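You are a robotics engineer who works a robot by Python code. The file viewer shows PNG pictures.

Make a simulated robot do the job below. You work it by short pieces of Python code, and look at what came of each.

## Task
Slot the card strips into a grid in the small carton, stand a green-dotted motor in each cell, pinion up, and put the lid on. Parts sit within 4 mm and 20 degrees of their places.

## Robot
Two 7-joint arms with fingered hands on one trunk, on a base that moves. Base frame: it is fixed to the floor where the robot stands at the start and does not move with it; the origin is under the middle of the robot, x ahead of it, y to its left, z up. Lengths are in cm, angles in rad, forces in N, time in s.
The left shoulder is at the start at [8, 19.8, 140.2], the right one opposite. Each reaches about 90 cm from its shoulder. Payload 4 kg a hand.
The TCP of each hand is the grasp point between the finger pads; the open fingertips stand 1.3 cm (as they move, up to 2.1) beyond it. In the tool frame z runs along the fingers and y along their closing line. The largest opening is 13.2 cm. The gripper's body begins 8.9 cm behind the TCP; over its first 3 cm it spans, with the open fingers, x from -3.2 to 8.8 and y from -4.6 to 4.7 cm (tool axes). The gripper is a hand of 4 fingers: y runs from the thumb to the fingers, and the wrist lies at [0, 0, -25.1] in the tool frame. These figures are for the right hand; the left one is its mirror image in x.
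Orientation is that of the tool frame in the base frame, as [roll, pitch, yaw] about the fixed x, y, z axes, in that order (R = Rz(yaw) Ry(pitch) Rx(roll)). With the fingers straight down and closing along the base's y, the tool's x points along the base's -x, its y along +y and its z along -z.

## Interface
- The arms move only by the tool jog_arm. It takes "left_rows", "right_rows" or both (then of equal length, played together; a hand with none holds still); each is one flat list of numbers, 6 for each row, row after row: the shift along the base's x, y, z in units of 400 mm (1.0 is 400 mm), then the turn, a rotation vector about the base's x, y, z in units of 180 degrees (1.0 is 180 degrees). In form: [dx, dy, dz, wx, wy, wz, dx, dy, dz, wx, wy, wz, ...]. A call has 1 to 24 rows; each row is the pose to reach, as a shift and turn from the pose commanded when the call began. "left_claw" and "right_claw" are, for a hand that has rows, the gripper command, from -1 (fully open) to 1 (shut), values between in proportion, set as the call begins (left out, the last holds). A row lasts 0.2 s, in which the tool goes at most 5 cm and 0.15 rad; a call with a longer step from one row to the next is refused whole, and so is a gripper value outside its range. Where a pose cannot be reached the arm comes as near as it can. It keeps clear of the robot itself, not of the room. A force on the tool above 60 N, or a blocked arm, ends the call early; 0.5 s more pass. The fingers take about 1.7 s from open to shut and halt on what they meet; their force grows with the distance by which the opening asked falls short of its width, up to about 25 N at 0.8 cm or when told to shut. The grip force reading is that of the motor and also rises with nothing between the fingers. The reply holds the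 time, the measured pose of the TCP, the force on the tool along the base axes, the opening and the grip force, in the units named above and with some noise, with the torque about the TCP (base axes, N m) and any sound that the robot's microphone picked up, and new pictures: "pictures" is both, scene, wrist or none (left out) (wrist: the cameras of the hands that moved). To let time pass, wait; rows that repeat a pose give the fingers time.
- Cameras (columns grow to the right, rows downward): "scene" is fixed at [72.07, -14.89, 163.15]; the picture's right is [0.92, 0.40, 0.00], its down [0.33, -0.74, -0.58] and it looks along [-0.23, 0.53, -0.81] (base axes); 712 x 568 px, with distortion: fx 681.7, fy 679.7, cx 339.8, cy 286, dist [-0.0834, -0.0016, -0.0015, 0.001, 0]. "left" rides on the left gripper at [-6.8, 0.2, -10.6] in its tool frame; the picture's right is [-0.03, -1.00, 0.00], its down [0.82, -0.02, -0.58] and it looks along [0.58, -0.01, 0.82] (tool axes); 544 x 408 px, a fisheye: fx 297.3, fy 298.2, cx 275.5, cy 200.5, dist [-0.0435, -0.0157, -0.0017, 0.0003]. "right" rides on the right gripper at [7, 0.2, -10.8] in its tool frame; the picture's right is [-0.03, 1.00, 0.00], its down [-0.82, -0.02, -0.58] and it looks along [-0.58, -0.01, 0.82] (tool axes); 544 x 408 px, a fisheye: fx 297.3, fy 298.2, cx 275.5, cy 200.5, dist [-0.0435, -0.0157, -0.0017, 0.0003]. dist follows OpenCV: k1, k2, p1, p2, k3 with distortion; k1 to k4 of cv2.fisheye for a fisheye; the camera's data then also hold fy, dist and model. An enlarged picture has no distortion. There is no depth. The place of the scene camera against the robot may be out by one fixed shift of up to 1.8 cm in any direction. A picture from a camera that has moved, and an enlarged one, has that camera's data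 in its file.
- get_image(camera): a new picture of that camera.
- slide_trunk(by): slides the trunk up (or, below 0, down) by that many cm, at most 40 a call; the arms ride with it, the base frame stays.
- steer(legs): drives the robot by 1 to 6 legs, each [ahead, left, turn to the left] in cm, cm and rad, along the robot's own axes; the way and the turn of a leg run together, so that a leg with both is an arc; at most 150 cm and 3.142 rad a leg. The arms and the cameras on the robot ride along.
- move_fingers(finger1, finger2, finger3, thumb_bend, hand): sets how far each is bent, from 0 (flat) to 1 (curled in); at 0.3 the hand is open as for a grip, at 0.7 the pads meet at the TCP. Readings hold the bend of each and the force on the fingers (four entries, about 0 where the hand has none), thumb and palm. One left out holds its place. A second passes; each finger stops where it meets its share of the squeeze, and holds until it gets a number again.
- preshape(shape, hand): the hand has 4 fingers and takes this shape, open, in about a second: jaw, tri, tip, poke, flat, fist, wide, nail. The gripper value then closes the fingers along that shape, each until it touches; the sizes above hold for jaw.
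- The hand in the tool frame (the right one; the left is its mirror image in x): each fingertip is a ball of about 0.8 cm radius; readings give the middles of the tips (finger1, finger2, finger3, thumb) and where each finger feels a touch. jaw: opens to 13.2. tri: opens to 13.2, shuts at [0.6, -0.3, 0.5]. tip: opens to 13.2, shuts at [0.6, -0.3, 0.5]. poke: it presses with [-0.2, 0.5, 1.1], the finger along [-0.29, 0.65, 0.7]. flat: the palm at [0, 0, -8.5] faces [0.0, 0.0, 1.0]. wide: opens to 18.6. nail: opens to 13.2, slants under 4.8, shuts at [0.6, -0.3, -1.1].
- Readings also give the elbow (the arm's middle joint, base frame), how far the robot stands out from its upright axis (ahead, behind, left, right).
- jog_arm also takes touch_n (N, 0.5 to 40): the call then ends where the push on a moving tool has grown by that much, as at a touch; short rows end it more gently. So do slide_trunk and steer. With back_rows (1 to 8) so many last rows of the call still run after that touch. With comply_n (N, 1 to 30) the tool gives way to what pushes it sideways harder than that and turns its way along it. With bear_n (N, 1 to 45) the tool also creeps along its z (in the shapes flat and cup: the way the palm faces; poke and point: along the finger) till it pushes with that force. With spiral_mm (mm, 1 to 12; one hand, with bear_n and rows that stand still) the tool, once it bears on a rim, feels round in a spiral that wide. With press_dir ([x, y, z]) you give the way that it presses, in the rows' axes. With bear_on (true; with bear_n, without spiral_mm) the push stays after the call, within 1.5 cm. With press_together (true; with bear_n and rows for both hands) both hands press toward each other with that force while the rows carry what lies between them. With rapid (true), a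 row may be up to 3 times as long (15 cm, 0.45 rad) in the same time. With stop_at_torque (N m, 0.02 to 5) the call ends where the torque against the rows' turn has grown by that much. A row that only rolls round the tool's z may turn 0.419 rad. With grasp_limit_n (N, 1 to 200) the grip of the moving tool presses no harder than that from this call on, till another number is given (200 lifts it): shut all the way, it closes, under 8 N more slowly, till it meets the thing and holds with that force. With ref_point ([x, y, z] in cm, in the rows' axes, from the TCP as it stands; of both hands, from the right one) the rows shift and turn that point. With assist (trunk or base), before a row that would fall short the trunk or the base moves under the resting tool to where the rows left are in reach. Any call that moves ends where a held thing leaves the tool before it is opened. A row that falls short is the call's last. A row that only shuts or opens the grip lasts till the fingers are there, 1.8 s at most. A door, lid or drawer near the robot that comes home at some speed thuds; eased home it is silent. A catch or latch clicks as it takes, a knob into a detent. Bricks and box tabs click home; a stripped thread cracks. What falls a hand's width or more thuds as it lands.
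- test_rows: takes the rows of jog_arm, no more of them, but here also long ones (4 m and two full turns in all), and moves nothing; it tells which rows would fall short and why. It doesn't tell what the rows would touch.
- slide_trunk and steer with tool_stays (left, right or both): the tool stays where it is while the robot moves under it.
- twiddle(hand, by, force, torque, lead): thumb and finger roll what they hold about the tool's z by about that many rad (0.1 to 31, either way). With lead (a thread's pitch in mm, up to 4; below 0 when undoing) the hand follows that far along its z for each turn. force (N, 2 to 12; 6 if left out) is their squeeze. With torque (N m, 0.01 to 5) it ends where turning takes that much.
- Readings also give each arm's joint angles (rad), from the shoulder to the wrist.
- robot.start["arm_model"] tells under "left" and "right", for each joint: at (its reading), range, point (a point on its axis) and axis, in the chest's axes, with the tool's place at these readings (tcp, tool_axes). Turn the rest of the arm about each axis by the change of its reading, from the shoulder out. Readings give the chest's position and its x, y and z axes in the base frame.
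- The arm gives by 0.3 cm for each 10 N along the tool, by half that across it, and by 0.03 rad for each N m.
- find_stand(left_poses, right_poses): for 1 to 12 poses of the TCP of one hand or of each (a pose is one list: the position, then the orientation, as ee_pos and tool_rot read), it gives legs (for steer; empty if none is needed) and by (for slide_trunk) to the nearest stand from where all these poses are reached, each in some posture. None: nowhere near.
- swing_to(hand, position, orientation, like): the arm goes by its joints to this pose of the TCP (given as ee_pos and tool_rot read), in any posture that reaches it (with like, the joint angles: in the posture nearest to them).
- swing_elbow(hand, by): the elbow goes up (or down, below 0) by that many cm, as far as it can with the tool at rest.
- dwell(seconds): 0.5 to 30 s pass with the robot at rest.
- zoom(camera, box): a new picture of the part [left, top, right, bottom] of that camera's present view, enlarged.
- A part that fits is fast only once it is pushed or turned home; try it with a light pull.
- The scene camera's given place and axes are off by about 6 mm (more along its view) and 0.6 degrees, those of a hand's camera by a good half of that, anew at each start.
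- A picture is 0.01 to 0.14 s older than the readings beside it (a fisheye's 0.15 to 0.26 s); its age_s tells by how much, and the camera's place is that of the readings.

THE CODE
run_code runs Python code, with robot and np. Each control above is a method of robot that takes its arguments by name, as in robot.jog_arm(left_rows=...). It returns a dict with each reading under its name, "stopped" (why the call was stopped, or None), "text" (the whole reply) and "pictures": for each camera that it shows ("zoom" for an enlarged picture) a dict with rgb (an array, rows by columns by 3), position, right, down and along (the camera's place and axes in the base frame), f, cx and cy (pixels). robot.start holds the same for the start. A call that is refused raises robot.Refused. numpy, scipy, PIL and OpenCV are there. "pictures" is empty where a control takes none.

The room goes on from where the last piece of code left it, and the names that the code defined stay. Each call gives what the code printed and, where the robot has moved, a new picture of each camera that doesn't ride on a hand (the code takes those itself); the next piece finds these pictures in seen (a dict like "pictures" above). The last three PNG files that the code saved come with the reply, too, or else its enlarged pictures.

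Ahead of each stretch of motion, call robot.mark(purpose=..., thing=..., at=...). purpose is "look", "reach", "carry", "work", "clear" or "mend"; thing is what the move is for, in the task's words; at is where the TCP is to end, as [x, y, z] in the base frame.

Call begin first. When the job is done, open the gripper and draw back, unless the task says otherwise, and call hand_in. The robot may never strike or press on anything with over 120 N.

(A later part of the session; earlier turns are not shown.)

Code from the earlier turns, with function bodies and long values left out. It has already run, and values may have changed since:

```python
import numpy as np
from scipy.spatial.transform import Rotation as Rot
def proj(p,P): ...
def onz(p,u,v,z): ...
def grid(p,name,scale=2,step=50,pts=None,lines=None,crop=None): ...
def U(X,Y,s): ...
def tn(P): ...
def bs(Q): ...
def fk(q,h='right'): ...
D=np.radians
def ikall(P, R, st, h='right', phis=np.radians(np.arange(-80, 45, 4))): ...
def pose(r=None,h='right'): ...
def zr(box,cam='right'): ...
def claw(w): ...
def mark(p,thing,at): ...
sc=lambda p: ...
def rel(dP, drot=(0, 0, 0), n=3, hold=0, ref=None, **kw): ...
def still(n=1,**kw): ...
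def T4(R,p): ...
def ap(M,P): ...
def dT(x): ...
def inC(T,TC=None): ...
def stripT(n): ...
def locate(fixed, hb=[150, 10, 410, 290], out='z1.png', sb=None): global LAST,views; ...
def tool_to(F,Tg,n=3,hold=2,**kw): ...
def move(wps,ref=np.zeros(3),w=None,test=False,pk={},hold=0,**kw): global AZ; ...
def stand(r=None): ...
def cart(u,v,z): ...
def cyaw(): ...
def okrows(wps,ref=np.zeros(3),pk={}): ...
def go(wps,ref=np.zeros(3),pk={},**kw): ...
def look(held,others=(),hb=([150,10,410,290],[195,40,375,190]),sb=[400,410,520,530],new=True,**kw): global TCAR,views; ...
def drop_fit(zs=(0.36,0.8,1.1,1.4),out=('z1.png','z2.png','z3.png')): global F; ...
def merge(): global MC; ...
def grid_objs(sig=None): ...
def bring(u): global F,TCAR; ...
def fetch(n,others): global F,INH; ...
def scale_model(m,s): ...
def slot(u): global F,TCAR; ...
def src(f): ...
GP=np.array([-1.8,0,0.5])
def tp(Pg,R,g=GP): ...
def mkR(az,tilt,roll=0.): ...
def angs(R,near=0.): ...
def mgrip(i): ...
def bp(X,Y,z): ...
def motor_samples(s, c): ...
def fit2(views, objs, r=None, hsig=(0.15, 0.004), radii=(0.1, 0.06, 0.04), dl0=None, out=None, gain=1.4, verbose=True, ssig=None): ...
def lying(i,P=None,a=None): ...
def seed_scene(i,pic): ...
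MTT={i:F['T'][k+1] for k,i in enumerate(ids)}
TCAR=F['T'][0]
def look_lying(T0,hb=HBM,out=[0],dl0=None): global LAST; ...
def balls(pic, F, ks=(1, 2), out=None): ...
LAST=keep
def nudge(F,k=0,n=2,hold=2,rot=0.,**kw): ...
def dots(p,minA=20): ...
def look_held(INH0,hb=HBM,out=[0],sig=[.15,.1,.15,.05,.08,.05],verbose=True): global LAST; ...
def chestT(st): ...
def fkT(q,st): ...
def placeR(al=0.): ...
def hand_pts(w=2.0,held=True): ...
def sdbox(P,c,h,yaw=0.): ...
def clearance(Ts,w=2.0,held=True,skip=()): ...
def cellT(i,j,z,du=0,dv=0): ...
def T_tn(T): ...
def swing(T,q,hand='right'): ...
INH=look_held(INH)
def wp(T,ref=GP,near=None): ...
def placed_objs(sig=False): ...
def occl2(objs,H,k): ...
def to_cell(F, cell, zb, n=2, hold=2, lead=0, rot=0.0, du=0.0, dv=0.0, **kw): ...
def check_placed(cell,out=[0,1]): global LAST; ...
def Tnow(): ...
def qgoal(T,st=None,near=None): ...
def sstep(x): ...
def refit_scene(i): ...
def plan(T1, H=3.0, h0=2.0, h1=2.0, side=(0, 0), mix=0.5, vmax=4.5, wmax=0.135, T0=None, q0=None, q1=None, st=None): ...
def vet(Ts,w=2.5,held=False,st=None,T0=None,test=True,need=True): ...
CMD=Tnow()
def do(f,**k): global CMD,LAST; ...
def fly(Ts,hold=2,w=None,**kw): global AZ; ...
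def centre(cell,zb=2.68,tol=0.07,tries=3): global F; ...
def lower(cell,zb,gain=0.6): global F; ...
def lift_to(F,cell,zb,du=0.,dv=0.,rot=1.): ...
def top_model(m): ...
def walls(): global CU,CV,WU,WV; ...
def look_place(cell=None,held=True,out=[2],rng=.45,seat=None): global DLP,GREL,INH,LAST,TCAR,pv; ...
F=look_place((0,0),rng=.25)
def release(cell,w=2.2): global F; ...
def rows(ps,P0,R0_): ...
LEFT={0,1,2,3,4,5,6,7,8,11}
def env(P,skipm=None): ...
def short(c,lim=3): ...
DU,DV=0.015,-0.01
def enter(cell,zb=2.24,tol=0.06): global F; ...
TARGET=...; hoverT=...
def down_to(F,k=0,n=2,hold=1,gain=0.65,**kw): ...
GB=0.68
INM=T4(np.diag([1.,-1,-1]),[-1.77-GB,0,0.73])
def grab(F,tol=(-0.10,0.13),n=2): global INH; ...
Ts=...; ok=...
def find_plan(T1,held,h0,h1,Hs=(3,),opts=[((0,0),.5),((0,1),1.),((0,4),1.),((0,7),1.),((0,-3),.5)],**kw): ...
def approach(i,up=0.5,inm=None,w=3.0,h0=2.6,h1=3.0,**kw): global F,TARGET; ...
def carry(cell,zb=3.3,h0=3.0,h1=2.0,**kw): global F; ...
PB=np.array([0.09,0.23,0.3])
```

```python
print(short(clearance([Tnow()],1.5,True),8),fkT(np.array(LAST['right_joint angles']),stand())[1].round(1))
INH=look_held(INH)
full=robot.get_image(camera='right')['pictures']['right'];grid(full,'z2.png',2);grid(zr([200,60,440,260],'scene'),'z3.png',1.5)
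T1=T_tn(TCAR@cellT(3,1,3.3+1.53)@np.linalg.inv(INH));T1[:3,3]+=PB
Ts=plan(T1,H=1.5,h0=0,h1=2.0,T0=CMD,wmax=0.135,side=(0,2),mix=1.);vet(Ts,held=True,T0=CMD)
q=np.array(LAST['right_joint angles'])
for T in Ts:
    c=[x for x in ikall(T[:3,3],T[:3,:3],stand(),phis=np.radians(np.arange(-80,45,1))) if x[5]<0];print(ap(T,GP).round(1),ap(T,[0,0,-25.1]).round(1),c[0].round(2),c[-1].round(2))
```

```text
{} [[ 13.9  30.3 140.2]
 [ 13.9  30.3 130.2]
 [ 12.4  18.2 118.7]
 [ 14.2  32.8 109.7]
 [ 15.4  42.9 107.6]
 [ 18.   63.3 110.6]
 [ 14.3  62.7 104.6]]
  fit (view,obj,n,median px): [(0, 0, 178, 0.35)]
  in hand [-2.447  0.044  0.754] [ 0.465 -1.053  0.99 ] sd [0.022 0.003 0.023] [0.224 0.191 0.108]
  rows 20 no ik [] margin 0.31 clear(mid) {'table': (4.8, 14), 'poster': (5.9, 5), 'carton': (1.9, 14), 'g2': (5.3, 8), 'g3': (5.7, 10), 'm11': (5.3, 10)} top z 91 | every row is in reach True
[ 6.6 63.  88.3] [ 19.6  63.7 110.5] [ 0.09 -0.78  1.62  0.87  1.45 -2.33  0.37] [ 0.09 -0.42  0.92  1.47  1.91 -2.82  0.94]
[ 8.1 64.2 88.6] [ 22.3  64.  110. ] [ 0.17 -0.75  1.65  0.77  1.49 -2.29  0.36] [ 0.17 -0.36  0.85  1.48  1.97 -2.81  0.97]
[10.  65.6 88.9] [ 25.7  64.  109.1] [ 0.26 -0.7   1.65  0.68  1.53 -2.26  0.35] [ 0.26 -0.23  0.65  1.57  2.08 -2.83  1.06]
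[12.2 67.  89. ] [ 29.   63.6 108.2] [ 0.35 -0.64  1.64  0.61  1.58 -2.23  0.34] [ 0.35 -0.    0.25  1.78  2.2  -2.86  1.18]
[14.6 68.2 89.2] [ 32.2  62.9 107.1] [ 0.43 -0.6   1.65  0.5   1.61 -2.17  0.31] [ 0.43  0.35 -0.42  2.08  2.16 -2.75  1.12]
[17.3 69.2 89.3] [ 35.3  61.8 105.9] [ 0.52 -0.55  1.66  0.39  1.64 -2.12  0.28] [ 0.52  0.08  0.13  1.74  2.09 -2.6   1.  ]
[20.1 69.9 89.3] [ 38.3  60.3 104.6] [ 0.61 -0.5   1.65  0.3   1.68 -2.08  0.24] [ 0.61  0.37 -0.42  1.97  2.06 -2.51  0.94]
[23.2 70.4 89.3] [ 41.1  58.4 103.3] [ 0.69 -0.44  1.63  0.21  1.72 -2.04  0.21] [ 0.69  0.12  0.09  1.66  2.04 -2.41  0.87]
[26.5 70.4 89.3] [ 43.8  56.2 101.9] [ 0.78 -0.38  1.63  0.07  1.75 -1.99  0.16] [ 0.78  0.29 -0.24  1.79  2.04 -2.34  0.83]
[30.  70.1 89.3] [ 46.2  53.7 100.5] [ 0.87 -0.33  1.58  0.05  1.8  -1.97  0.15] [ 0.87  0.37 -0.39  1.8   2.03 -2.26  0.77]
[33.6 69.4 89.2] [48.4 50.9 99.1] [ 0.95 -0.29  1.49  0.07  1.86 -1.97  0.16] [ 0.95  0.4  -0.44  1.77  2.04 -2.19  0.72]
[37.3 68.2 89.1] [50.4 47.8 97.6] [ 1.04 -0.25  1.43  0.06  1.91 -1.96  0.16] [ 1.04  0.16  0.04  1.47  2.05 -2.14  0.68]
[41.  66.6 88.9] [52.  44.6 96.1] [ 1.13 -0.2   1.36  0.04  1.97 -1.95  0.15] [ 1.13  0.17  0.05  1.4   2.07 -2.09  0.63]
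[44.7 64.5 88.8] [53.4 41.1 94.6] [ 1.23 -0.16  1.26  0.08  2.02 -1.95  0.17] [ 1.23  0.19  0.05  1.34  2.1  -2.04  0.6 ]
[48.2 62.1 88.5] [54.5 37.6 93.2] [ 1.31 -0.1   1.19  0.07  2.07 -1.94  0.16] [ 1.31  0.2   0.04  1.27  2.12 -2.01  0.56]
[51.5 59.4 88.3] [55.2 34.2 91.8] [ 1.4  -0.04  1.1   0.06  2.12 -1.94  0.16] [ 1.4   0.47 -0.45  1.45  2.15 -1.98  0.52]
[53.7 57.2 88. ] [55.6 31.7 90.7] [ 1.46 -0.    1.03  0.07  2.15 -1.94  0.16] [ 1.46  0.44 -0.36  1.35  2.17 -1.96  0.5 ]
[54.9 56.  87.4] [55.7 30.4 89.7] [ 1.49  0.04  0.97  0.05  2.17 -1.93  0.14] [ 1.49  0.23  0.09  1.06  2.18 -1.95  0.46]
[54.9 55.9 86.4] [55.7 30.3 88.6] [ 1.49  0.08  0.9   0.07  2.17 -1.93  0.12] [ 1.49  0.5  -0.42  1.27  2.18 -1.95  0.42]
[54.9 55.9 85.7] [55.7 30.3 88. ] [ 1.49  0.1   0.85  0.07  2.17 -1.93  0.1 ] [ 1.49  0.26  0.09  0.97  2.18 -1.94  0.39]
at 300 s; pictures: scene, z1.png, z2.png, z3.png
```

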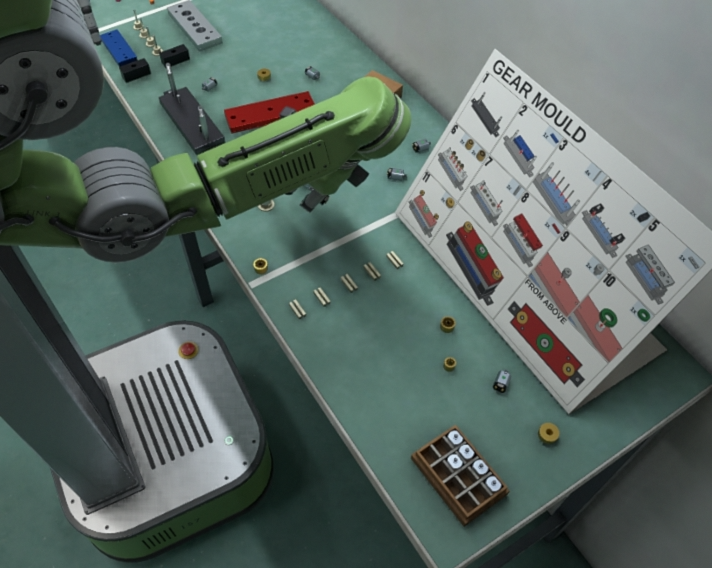

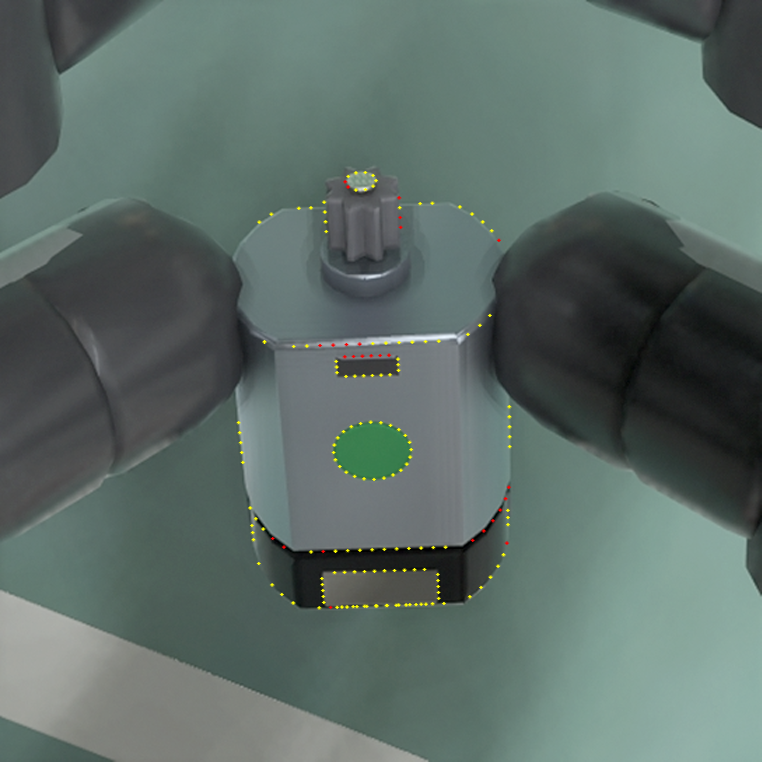

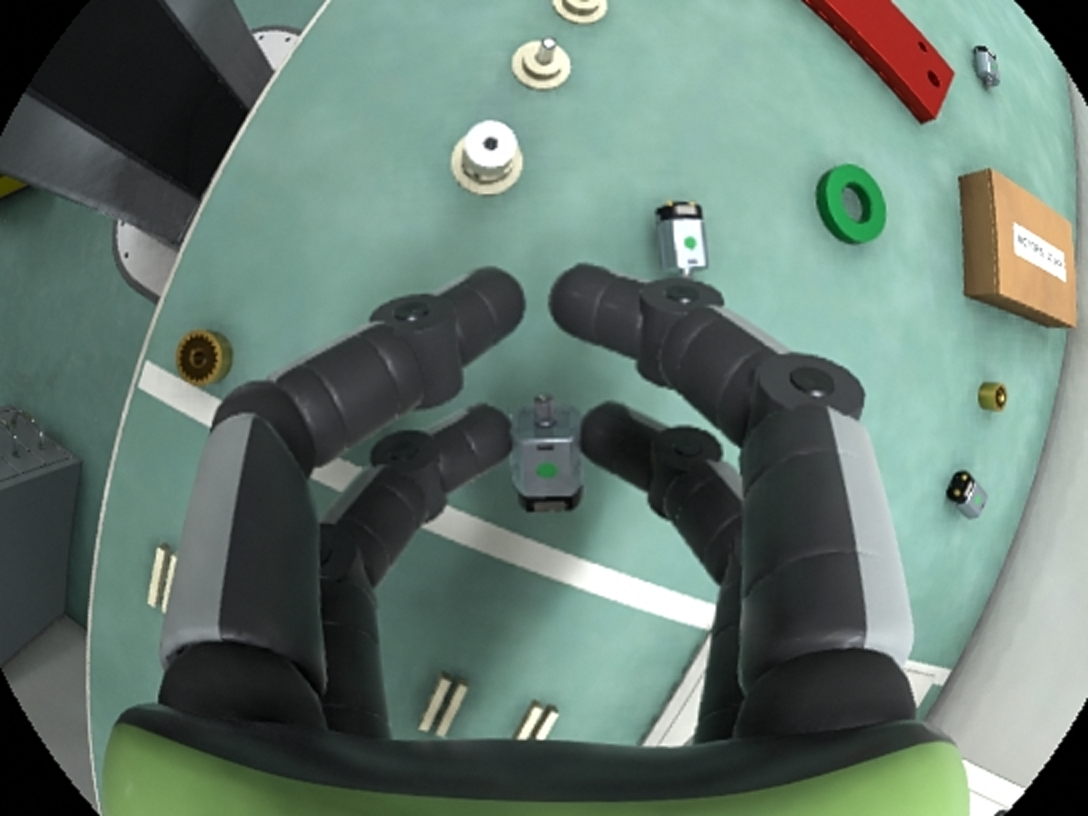

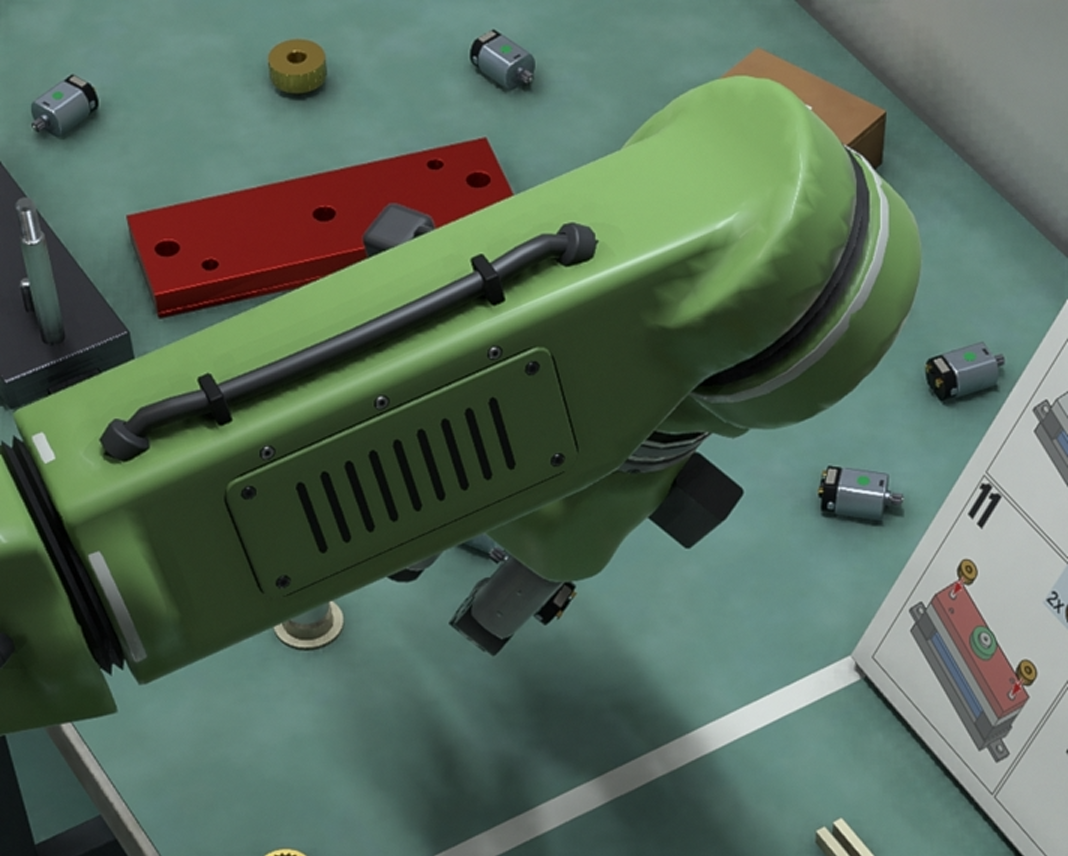

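```python
Ts=plan(T1,H=1.2,h0=0,h1=2.0,T0=CMD,wmax=0.115,vmax=3.8,side=(0,2),mix=1.)
assert vet(Ts,held=True,T0=CMD)
mark('carry','green-dotted motor',T1[:3,3]-[0,0,1.1]);fly(Ts)
F=look_place((3,1),out=[2],rng=.55);print('  commanded-true',CMD[:3,3]-tn(F['tool'][:3,3]))
```

```text
rows 22 no ik [] margin 0.31 clear(mid) {'table': (4.8, 16), 'poster': (5.7, 6), 'carton': (1.9, 16), 'g2': (5.0, 9), 'g3': (5.3, 11), 'm11': (5.0, 12)} top z 91 | every row is in reach True
t=303.9 stop stopped in row 4 (left hand): the arm was blocked; the commanded pose is now the measured one | P [ 6.54 63.27 89.95] ang [-161.8  -35.4  -11.3] F [-0.2 -0.2 -0.6] w 1.23 ff [0.1, 3.4, 3.5, 0.1, 0.0, 0.1] q [ 0.15 -0.74  1.61  0.84  1.52 -2.34  0.4 ]
clock: 303.9
left_ee_pos: [-18.24, 66.5, 92.0]
left_tool_rot: [-3.14, -0.002, -2.245]
left_force: [-0.1, -0.1, 0.4]
left_ft_torque: [-0.01, -0.02, 0.0]
left_grip_width: 13.16
left_gripper_force: 0.1
left_shape: jaw
left_bend: [0.3, 0.3, 0.3, 0.3]
left_finger forces: [0.1, 0.0, 0.0, 0.0, 0.0, 0.0]
left_fingertips: [[-1.76, 7.44, 0.41], [1.85, 7.43, 0.51], [1.85, -7.41, 0.43], [-1.76, -7.44, 0.47]]
left_joint angles: [1.25, -0.789, 1.377, 1.47, 1.857, 2.848, 2.178]
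left_elbow: [-2.5, 42.63, 106.21]
right_ee_pos: [40.87, 48.74, 89.95]
right_tool_rot: [2.902, -0.605, 3.002]
right_force: [-0.3, 0.0, -0.6]
right_ft_torque: [0.01, -0.02, 0.01]
right_grip_width: 1.23
right_gripper_force: 3.8
right_shape: jaw
right_bend: [0.7, 0.65, 0.65, 0.67]
right_finger forces: [0.1, 3.4, 3.5, 0.1, 0.0, 0.1]
right_fingertips: [[1.79, 1.05, 0.4], [-1.78, 1.68, 0.52], [-1.76, -1.44, 0.6], [1.77, -1.11, 0.36]]
right_touch: [-, [-1.86, 1.02, 0.54], [-1.79, -0.86, 0.59], -]
right_joint angles: [0.152, -0.742, 1.607, 0.843, 1.517, -2.344, 0.398]
right_elbow: [31.23, 20.08, 109.62]
right joints allow a turn about the tool's z of: [2.618, -4.014]
the right upper arm leant on something, up to 93 N
trunk travel left (down, up): [-70.9, 13.1]
robot x, y, heading: [7.93, 23.64, 0.897]
stands out: [48.4, 27.5, 55.7, 30.9]
chest position: [7.98, 23.56, 129.99]
chest axes: [[0.6248, 0.7808, -0.0006], [-0.7808, 0.6248, -0.0006], [-0.0001, 0.0008, 1.0]]
hardest press of base, trunk or arm so far: 84 N
stops so far: 3
stopped in row 4 (left hand): the arm was blocked; the commanded pose is now the measured one
Traceback (most recent call last):
  File "code109", line 3, in <module>
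    mark('carry','green-dotted motor',T1[:3,3]-[0,0,1.1]);fly(Ts)
                                                          ~~~^^^^
  File "code92", line 16, in fly
    if r['stopped']: print(r['text']);raise RuntimeError(r['stopped'])
                                      ^^^^^^^^^^^^^^^^^^^^^^^^^^^^^^^^
RuntimeError: stopped in row 4 (left hand): the arm was blocked; the commanded pose is now the measured one
at 304 s; hardest press of base, trunk or arm so far: 84 N; pictures: scene
```

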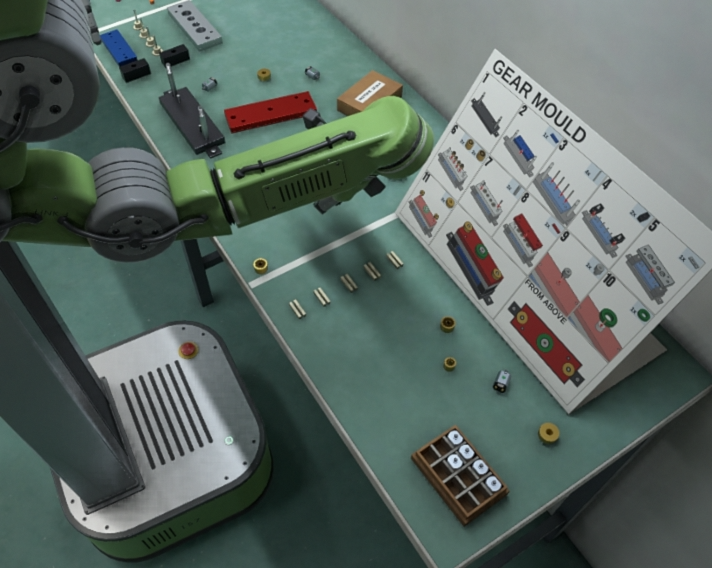

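```python
st=stand();T=Tnow()
for q in [x for x in ikall(T[:3,3],T[:3,:3],st,phis=np.radians(np.arange(-80,45,3))) if x[5]<0]:
    pts=fk(q)[2];print(q.round(2),'j3 (chest)',pts[2].round(1),'elbow z %.1f'%(pts[3][2]+st[3]))
mark('mend','green-dotted motor',pose()[0])
do(robot.swing_elbow,hand='right',by=-5.0)
print([l for l in LAST['text'].split('\n') if 'leant' in l or 'hardest' in l or 'elbow' in l or 'chest pos' in l])
```

```text
[ 0.15 -0.74  1.63  0.8   1.5  -2.32  0.37] j3 (chest) [ -3.4 -18.2 -12.4] elbow z 109.9
[ 0.15 -0.69  1.51  0.93  1.56 -2.39  0.46] j3 (chest) [ -2.8 -18.3 -12.9] elbow z 108.3
[ 0.15 -0.64  1.39  1.05  1.63 -2.47  0.55] j3 (chest) [ -2.  -18.4 -13.5] elbow z 106.7
[ 0.15 -0.57  1.25  1.17  1.71 -2.56  0.66] j3 (chest) [ -1.1 -18.6 -14.2] elbow z 105.1
[ 0.15 -0.49  1.1   1.29  1.8  -2.66  0.77] j3 (chest) [  0.  -18.7 -14.8] elbow z 103.5
[ 0.15 -0.41  0.94  1.42  1.92 -2.78  0.91] j3 (chest) [  1.3 -18.9 -15.4] elbow z 101.9
t=305.0 stop None | P [ 6.56 63.31 89.98] ang [-161.8  -35.3  -11.3] F [-0.   0.2 -0.1] w 1.23 ff [0.0, 3.4, 3.6, 0.0, 0.0, 0.0] q [ 0.15 -0.74  1.61  0.84  1.52 -2.34  0.4 ]
['left_elbow: [-2.5, 42.63, 106.21]', 'right_elbow: [31.23, 20.08, 109.62]', 'the right upper arm leant on something, up to 46 N', 'chest position: [8.02, 23.57, 129.99]', 'hardest press of base, trunk or arm so far: 84 N']
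at 305 s; hardest press of base, trunk or arm so far: 84 N; pictures: scene
```

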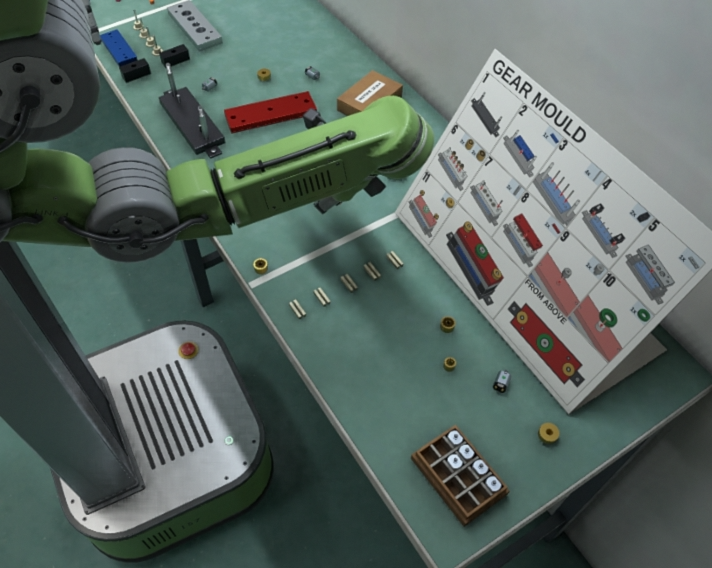

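```python
print(LAST['text'][-700:])
s_=robot.get_image(camera='scene')['pictures']['scene'];grid(s_,'z1.png',2)
l_=robot.get_image(camera='left')['pictures']['left'];grid(l_,'z2.png',2)
r_=robot.get_image(camera='right')['pictures']['right'];grid(r_,'z3.png',2)
pts=fkT(np.array(LAST['right_joint angles']),stand())[1];print(proj(sc(s_),bs(pts)).round())
```

```text
65, 0.67]
right_finger forces: [0.0, 3.4, 3.6, 0.0, 0.0, 0.0]
right_fingertips: [[1.79, 1.05, 0.4], [-1.78, 1.68, 0.52], [-1.76, -1.44, 0.6], [1.77, -1.11, 0.36]]
right_touch: [-, [-1.87, 1.07, 0.55], [-1.88, -0.91, 0.66], -]
right_joint angles: [0.15, -0.744, 1.609, 0.843, 1.515, -2.344, 0.398]
right_elbow: [31.23, 20.08, 109.62]
the right upper arm leant on something, up to 46 N
trunk travel left (down, up): [-70.9, 13.1]
robot x, y, heading: [7.93, 23.64, 0.897]
stands out: [48.4, 27.5, 55.7, 30.9]
chest position: [8.02, 23.57, 129.99]
chest axes: [[0.6248, 0.7808, -0.0008], [-0.7808, 0.6248, -0.0004], [0.0002, 0.0009, 1.0]]
hardest press of base, trunk or arm so far: 84 N
stops so far: 3
[[-23. -62.]
 [ 24.  52.]
 [-48. 187.]
 [128. 205.]
 [222. 196.]
 [394. 137.]
 [370. 151.]]
at 309 s; hardest press of base, trunk or arm so far: 84 N; pictures: z1.png, z2.png, z3.png
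```

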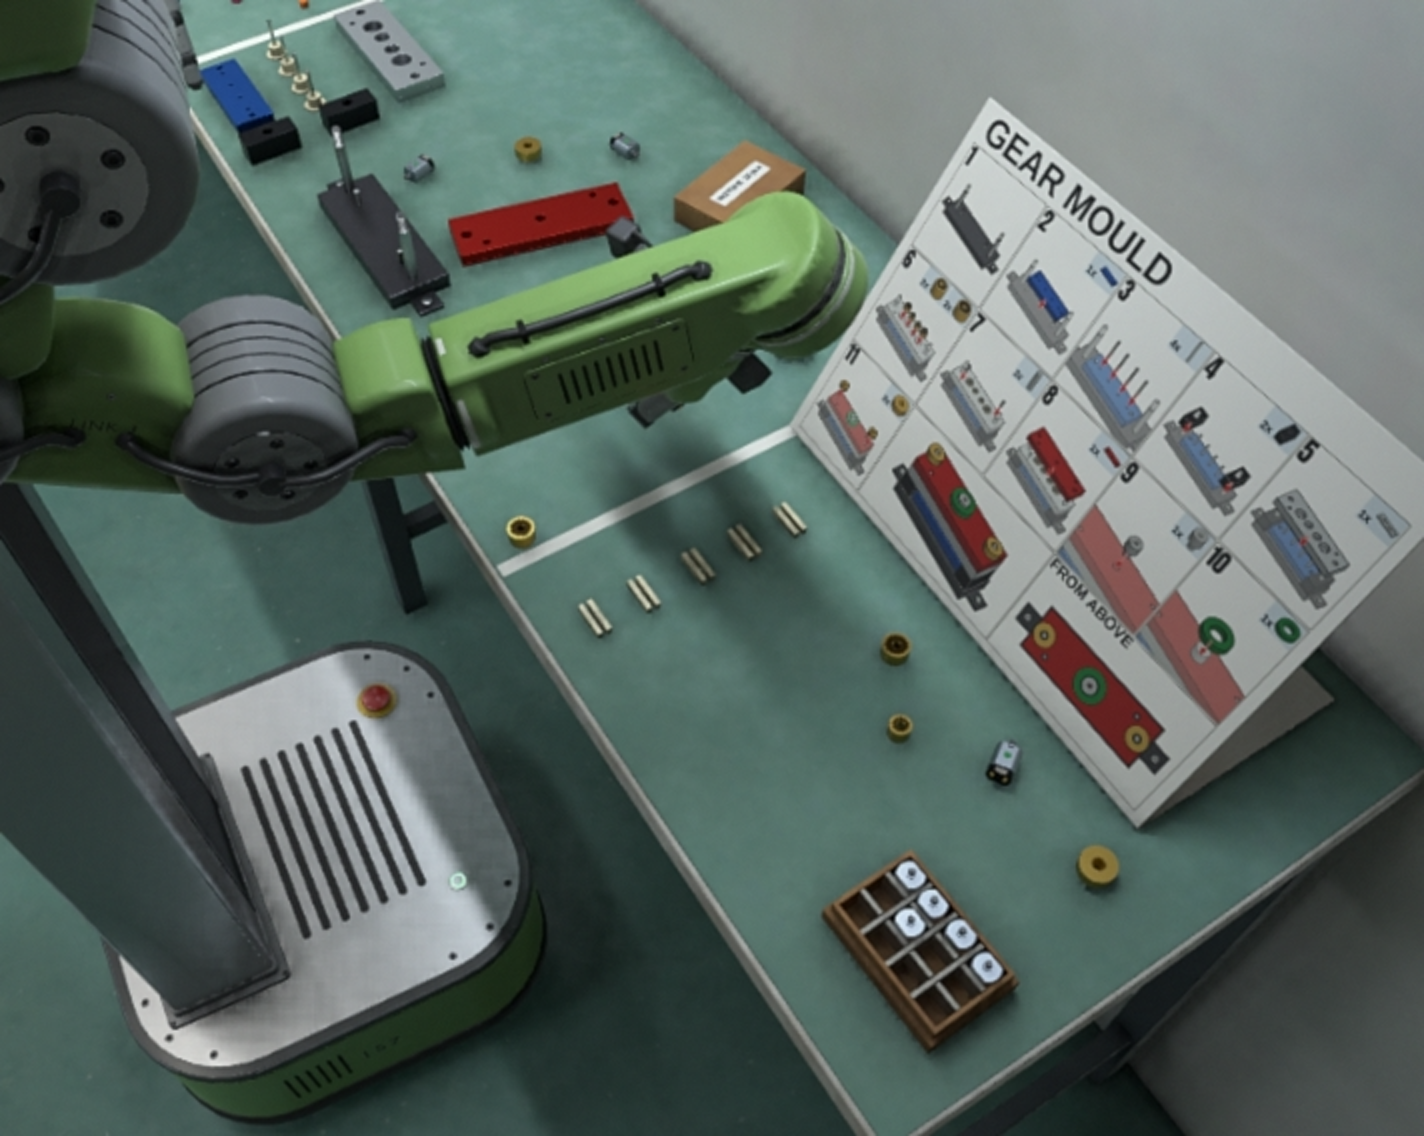

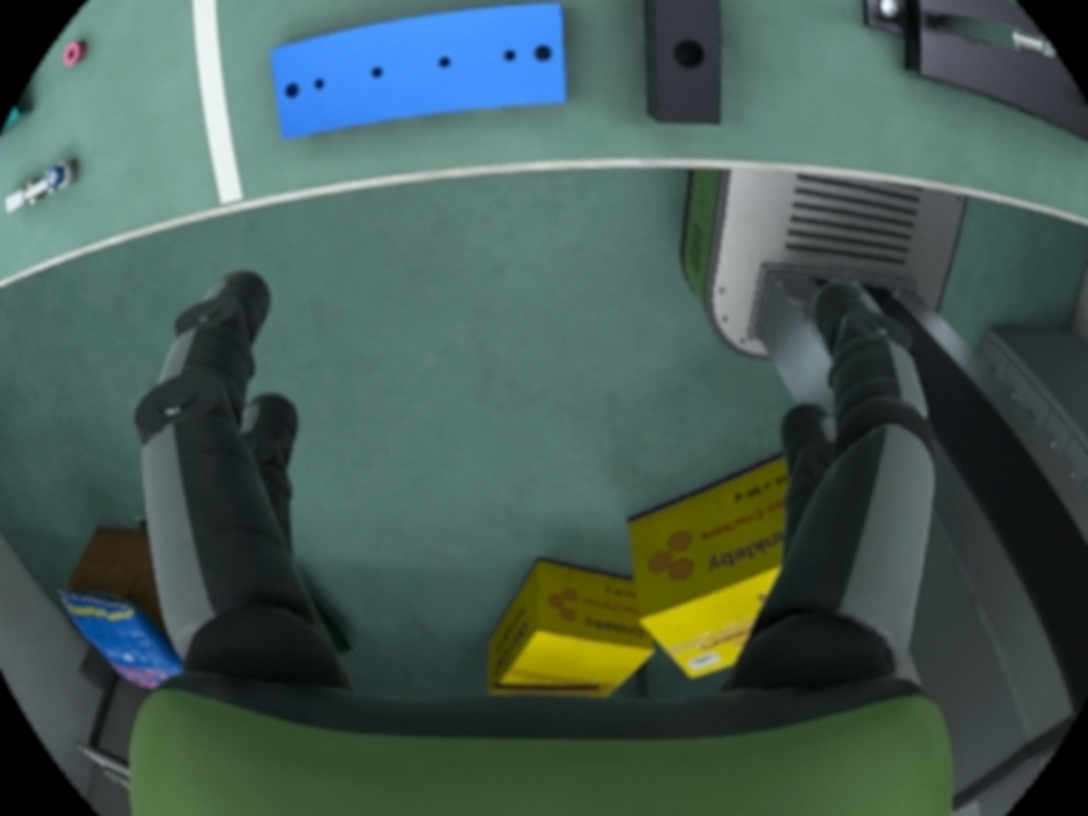

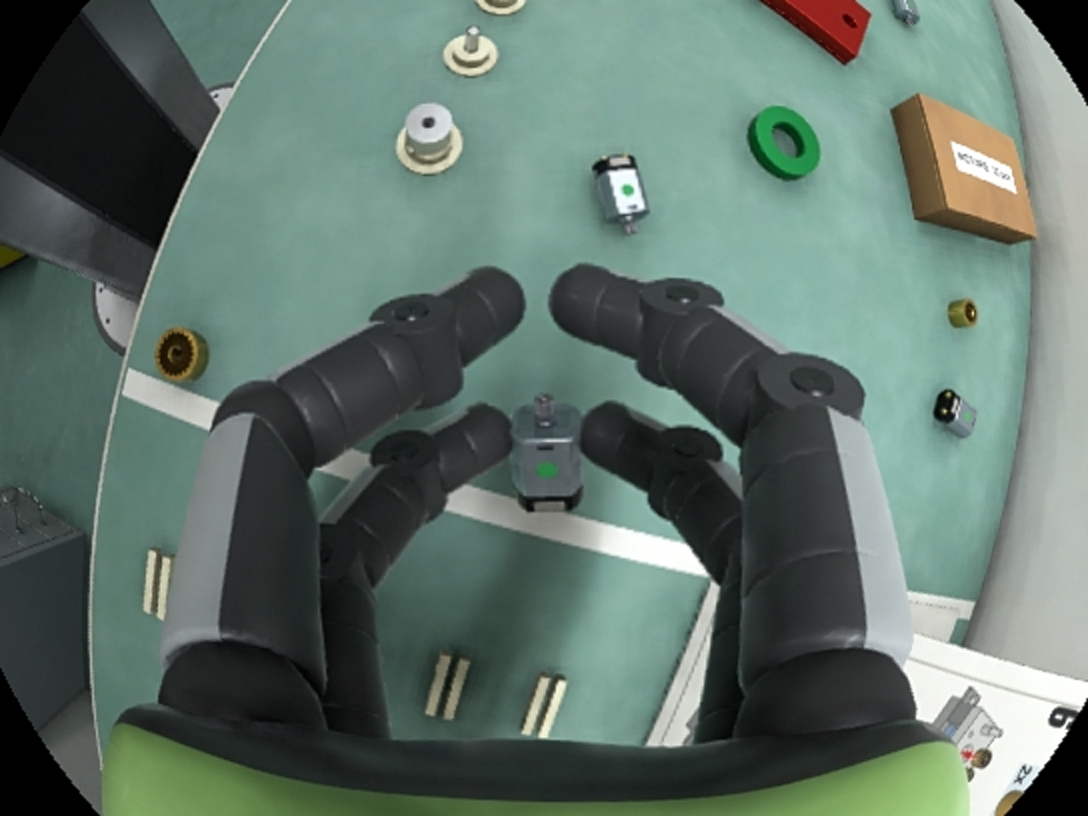

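```python
def presses(): return [l for l in LAST['text'].split('\n') if 'leant' in l or 'hardest' in l]
mark('mend','green-dotted motor',pose()[0]+[0,6,-1])
rel([0,6,-1],n=4,pictures='none');print(presses(),fk(np.array(LAST['right_joint angles']))[2][2])
q=sc(s_)
for zz in (20,25,30,35):
    C=np.linalg.inv(chestT(stand()));print(zz,[ap(C,tn(onz(q,*U(X,Y,2),zz)))[:2].round(1) for X,Y in [(277,965),(203,768),(178,1010),(545,930)]])
```

```text
t=310.7 stop None | P [ 6.68 69.33 88.96] ang [-162.   -35.6  -11.1] F [-0.1  0.8  0.1] w 1.23 ff [0.0, 3.5, 3.6, 0.0, 0.0, 0.0] q [ 0.12 -0.41  1.44  0.66  1.48 -2.3   0.39]
['the right upper arm leant on something, up to 35 N', 'hardest press of base, trunk or arm so far: 84 N'] [  1.276 -19.099 -15.429]
20 [array([ -7.1, -10.4]), array([-7.4, 16.8]), array([-18.3, -10.4]), array([ 20.7, -19.9])]
25 [array([ -6.5, -12.6]), array([-6.8, 13.6]), array([-17.4, -12.6]), array([ 20.3, -21.9])]
30 [array([ -5.9, -14.9]), array([-6.3, 10.4]), array([-16.4, -14.9]), array([ 19.9, -23.8])]
35 [array([ -5.4, -17.1]), array([-5.7,  7.2]), array([-15.5, -17.1]), array([ 19.5, -25.7])]
at 311 s; hardest press of base, trunk or arm so far: 84 N; pictures: scene
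```

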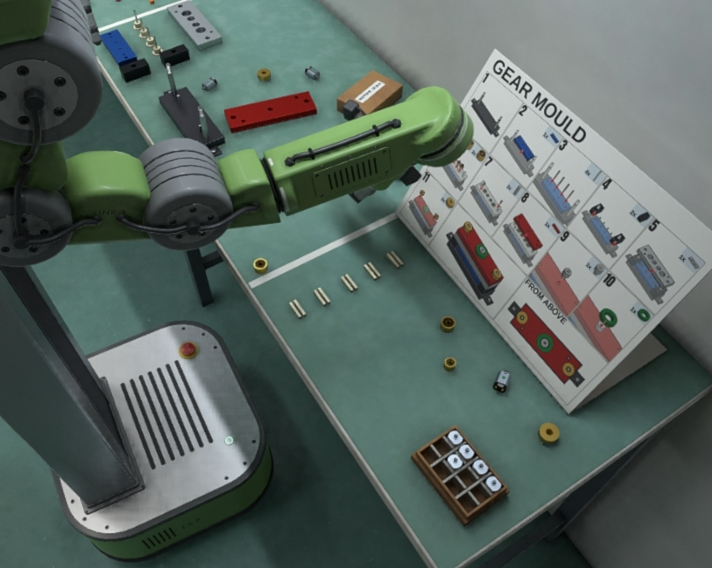

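```python
def worst_q2(Ts,st=None):
    st=st or stand();w=9
    for T in Ts:
        c=[x for x in ikall(T[:3,3],T[:3,:3],st,phis=np.radians(np.arange(-80,45,1.5))) if x[5]<0]
        if c and -0.05<c[0][0]<1.05: w=min(w,min(x[1] for x in c))
    return w
vet0=vet
def vet(Ts,**kw):
    w=worst_q2(Ts,kw.get('st'));print('  worst q2 %.2f'%w,end='')
    if w<-0.56: print();return False
    return vet0(Ts,**kw)
def show(r=None):
    r=r or LAST;P,R=pose(r)
    print('t=%.1f'%r['clock'],'stop',r['stopped'],'| P',P.round(2),'ang',np.degrees(angs(R)).round(1),'F',tn(r['right_force']).round(1),'w',r['right_grip_width'],'ff',r['right_finger forces'],'q',np.round(r['right_joint angles'],2),[l for l in r['text'].split('\n') if 'leant' in l or 'sound' in l or 'thud' in l])
INH=look_held(INH,out=None)
T1=T_tn(TCAR@cellT(3,1,3.3+1.53)@np.linalg.inv(INH));T1[:3,3]+=PB
for sd_ in (0,2,4):
    Ts=plan(T1,H=1.5,h0=0,h1=2.0,T0=CMD,wmax=0.125,vmax=4,side=(0,sd_),mix=1.)
    if vet(Ts,held=True,T0=CMD): break
else: raise RuntimeError
mark('carry','green-dotted motor',T1[:3,3]-[0,0,1.1]);fly(Ts)
F=look_place((3,1),out=[2],rng=.55);print('  commanded-true',CMD[:3,3]-tn(F['tool'][:3,3]))
```

```text
fit (view,obj,n,median px): [(0, 0, 179, 0.35)]
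  in hand [-2.434  0.042  0.752] [ 0.466 -1.625  0.94 ] sd [0.025 0.003 0.025] [0.221 0.198 0.111]
  worst q2 -0.44  rows 20 no ik [] margin 0.37 clear(mid) {'table': (5.0, 14), 'poster': (3.8, 2), 'carton': (1.9, 14), 'g2': (5.3, 7), 'g3': (5.7, 9), 'm11': (5.1, 10)} top z 91 | every row is in reach True
t=318.9 stop None | P [55.19 55.11 87.36] ang [ 91.7 -88.4   1.4] F [-0.5  0.2 -0.8] w 1.23 ff [0.0, 3.4, 3.3, 0.0, 0.1, 0.0] q [ 1.5   0.07  0.81  0.23  2.16 -1.94  0.19] []
  in hand [-2.434  0.056  0.757] [ 0.379 -0.781  0.896] sd [0.028 0.003 0.027] [0.227 0.208 0.104]
  px [(0, 0, 303, 0.29), (0, 1, 176, 0.33), (1, 0, 528, 0.49), (1, 1, 136, 0.26), (2, 0, 138, 0.17), (2, 1, 177, 0.38)] 
  carton moved [-0.02   0.001  0.   ] [ 0.    0.   -0.02] drot [ 0.18 -0.03 -0.02] CU [-3.67  -1.258  1.192  3.639] CV [ 2.008 -0.044 -2.052] W [2.08 2.15 2.15 2.14] [1.78 1.72 1.7 ]
  ==> back face vs cell [-0.067 -0.162  3.189] turn (about u,v,z) [-1.   0.6  0.2] in hand [-2.454  0.055  0.785]
  commanded-true [0.139 0.418 0.395]
at 321 s; hardest press of base, trunk or arm so far: 84 N; pictures: scene, z1.png
```

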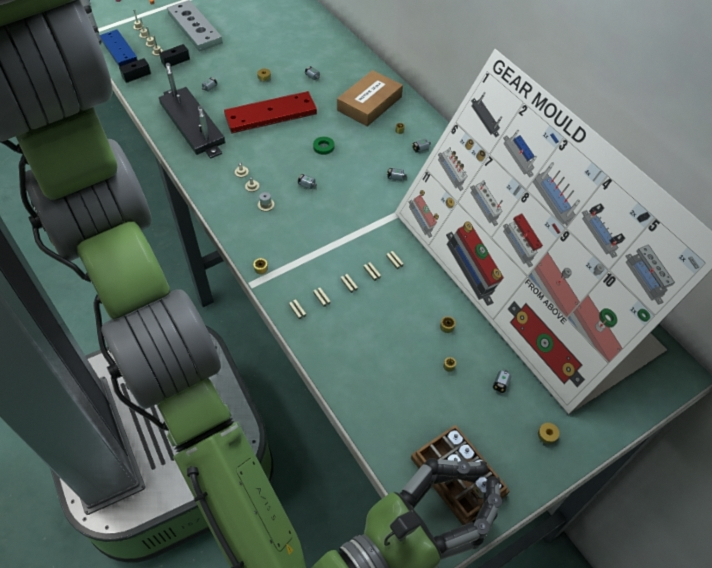

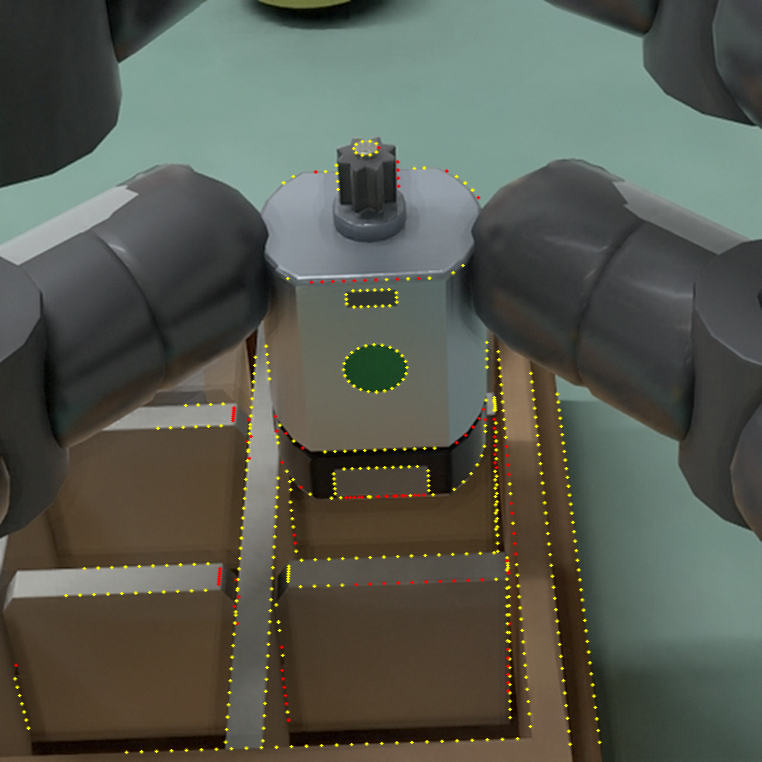

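```python
ok=enter((3,1),zb=2.15);print(ok)
if ok: ok=release((3,1),w=2.05);print(ok)
TARGET=4;print(short(clearance([T_tn(MTT[4]@np.linalg.inv(INM))],3.0,False)))
```

```text
t=323.7 stop None | P [55.08 55.46 86.97] ang [ 91.6 -88.5   1.4] F [-0.6  0.8  0.7] w 1.23 ff [0.1, 3.4, 3.4, 0.0, 0.0, 0.0] q [ 1.49  0.09  0.78  0.22  2.16 -1.93  0.17] []
  in hand [-2.449  0.053  0.769] [ 0.633 -0.513  0.899] sd [0.025 0.003 0.026] [0.224 0.2   0.111]
  px [(0, 0, 296, 0.3), (0, 1, 176, 0.37), (1, 0, 530, 0.48), (1, 1, 137, 0.19), (2, 0, 136, 0.17), (2, 1, 179, 0.4)] 
  carton moved [ 0.001 -0.001  0.   ] [ 0.    0.   -0.01] drot [0.15 0.12 0.1 ] CU [-3.671 -1.258  1.191  3.638] CV [ 2.009 -0.043 -2.051] W [2.08 2.15 2.15 2.14] [1.78 1.72 1.7 ]
  ==> back face vs cell [-0.093  0.148  2.714] turn (about u,v,z) [-1.1  0.6  0.3] in hand [-2.47   0.053  0.791]
False
{'table': (0.0, 0), 'pins': (2.7, 0)}
at 325 s; hardest press of base, trunk or arm so far: 84 N; pictures: scene, z1.png
```

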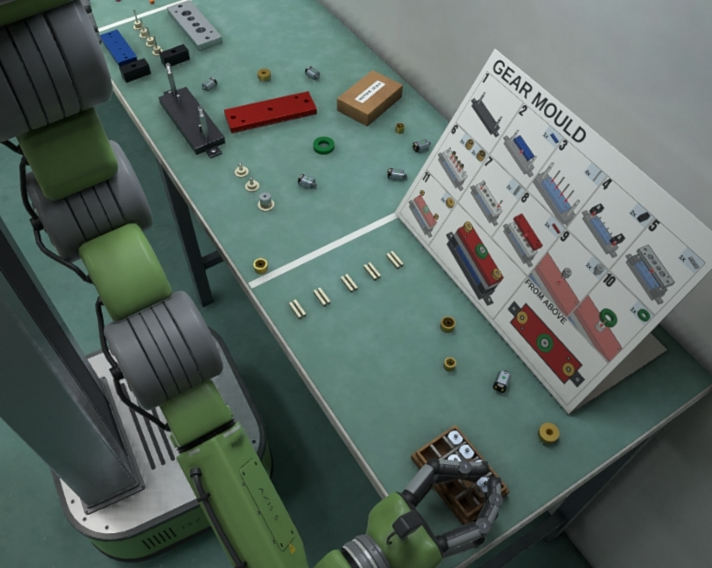

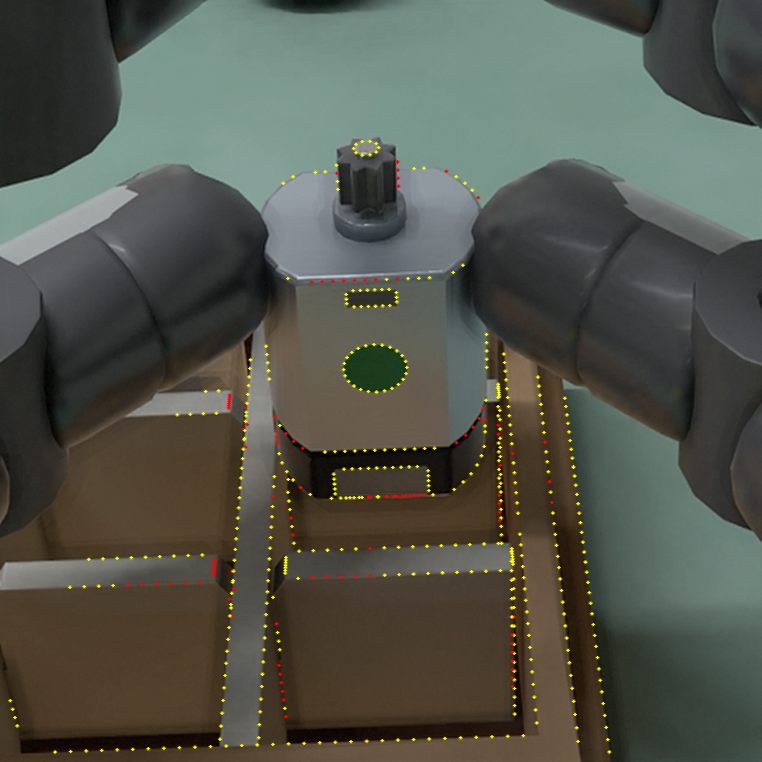

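```python
def enter(cell,zb=2.24,first=True):
    global F
    def off(): return max(abs(F['b'][0]-DU),abs(F['b'][1]-DV))
    def part(g): return dict(du=DU+(F['b'][0]-DU)*(1-g),dv=DV+(F['b'][1]-DV)*(1-g))
    if first:
        to_cell(F,cell,2.68,n=2,hold=2,lead=1 if off()>0.12 else 0,rot=1. if abs(F['e']).max()>2 else 0.,**part(0.75));F=look_place(cell,rng=.3)
    for k in range(2):
        if off()<=0.095: break
        to_cell(F,cell,max(2.58,F['b'][2]-0.1),n=1,hold=2,**part(0.7));F=look_place(cell,rng=.3)
    if off()>0.095: return False
    to_cell(F,cell,zb,n=2,hold=2,**part(0.6 if off()>0.04 else 0.));F=look_place(cell,rng=.25)
    return F['b'][2]<2.35 and abs(F['e']).max()<3 and off()<0.17
ok=enter((3,1),zb=2.15,first=False);print(ok)
if ok: ok=release((3,1),w=2.05);print(ok)
```

```text
t=327.4 stop None | P [55.22 55.48 86.86] ang [ 91.7 -88.6   1.3] F [0.8 0.1 0.8] w 1.23 ff [0.1, 3.4, 3.4, 0.0, 0.0, 0.0] q [ 1.49  0.09  0.77  0.22  2.16 -1.94  0.17] []
  in hand [-2.449  0.052  0.768] [ 0.692 -0.485  0.886] sd [0.027 0.003 0.028] [0.239 0.208 0.112]
  px [(0, 0, 291, 0.27), (0, 1, 178, 0.4), (1, 0, 534, 0.5), (1, 1, 136, 0.22), (2, 0, 143, 0.17), (2, 1, 179, 0.47)] 
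  carton moved [0.001 0.001 0.   ] [0.   0.   0.01] drot [0.06 0.07 0.22] CU [-3.671 -1.258  1.19   3.637] CV [ 2.007 -0.045 -2.052] W [2.08 2.15 2.15 2.15] [1.79 1.72 1.7 ]
  ==> back face vs cell [0.003 0.04  2.644] turn (about u,v,z) [-1.2  0.5  0.3] in hand [-2.471  0.046  0.787]
t=331.5 stop None | P [55.17 55.39 86.32] ang [ 91.7 -88.5   1.3] F [-0.1  0.7 -0.4] w 1.23 ff [0.1, 3.3, 3.6, 0.0, 0.0, 0.1] q [ 1.49  0.11  0.75  0.22  2.16 -1.94  0.15] []
  in hand [-2.438  0.053  0.764] [ 0.607 -0.939  0.806] sd [0.028 0.003 0.029] [0.239 0.217 0.114]
  px [(0, 0, 276, 0.26), (0, 1, 178, 0.38), (1, 0, 543, 0.49), (1, 1, 135, 0.39), (2, 0, 165, 0.18), (2, 1, 178, 0.42)] 
  carton moved [ 0.001 -0.     0.   ] [ 0.    0.   -0.02] drot [ 0.13  0.09 -0.02] CU [-3.671 -1.257  1.192  3.639] CV [ 2.007 -0.045 -2.052] W [2.08 2.15 2.15 2.14] [1.79 1.72 1.7 ]
  ==> back face vs cell [0.002 0.019 2.208] turn (about u,v,z) [-0.5  0.6  0.4] in hand [-2.447  0.053  0.777]
True
t=333.6 stop None | P [55.16 55.39 86.31] ang [ 91.7 -88.5   1.3] F [-0.5  0.2  0.7] w 2.15 ff [0.0, 0.0, 0.0, 0.0, 0.0, 0.0] q [ 1.49  0.11  0.75  0.22  2.16 -1.94  0.15] []
  px [(0, 0, 307, 0.26), (0, 1, 103, 0.44), (1, 0, 556, 0.51), (1, 1, 110, 0.57), (2, 0, 182, 0.14), (2, 1, 103, 0.3)] 
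  carton moved [-0. -0.  0.] [0.   0.   0.03] drot [ 0.14  0.04 -0.01] CU [-3.672 -1.264  1.184  3.636] CV [ 2.006 -0.046 -2.052] W [2.08 2.14 2.16 2.15] [1.79 1.72 1.7 ]
  ==> back face vs cell [-0.135 -0.06   0.503] turn (about u,v,z) [-0.6  0.  -0.4] in hand 
True
at 334 s; hardest press of base, trunk or arm so far: 84 N; pictures: scene, z1.png
```

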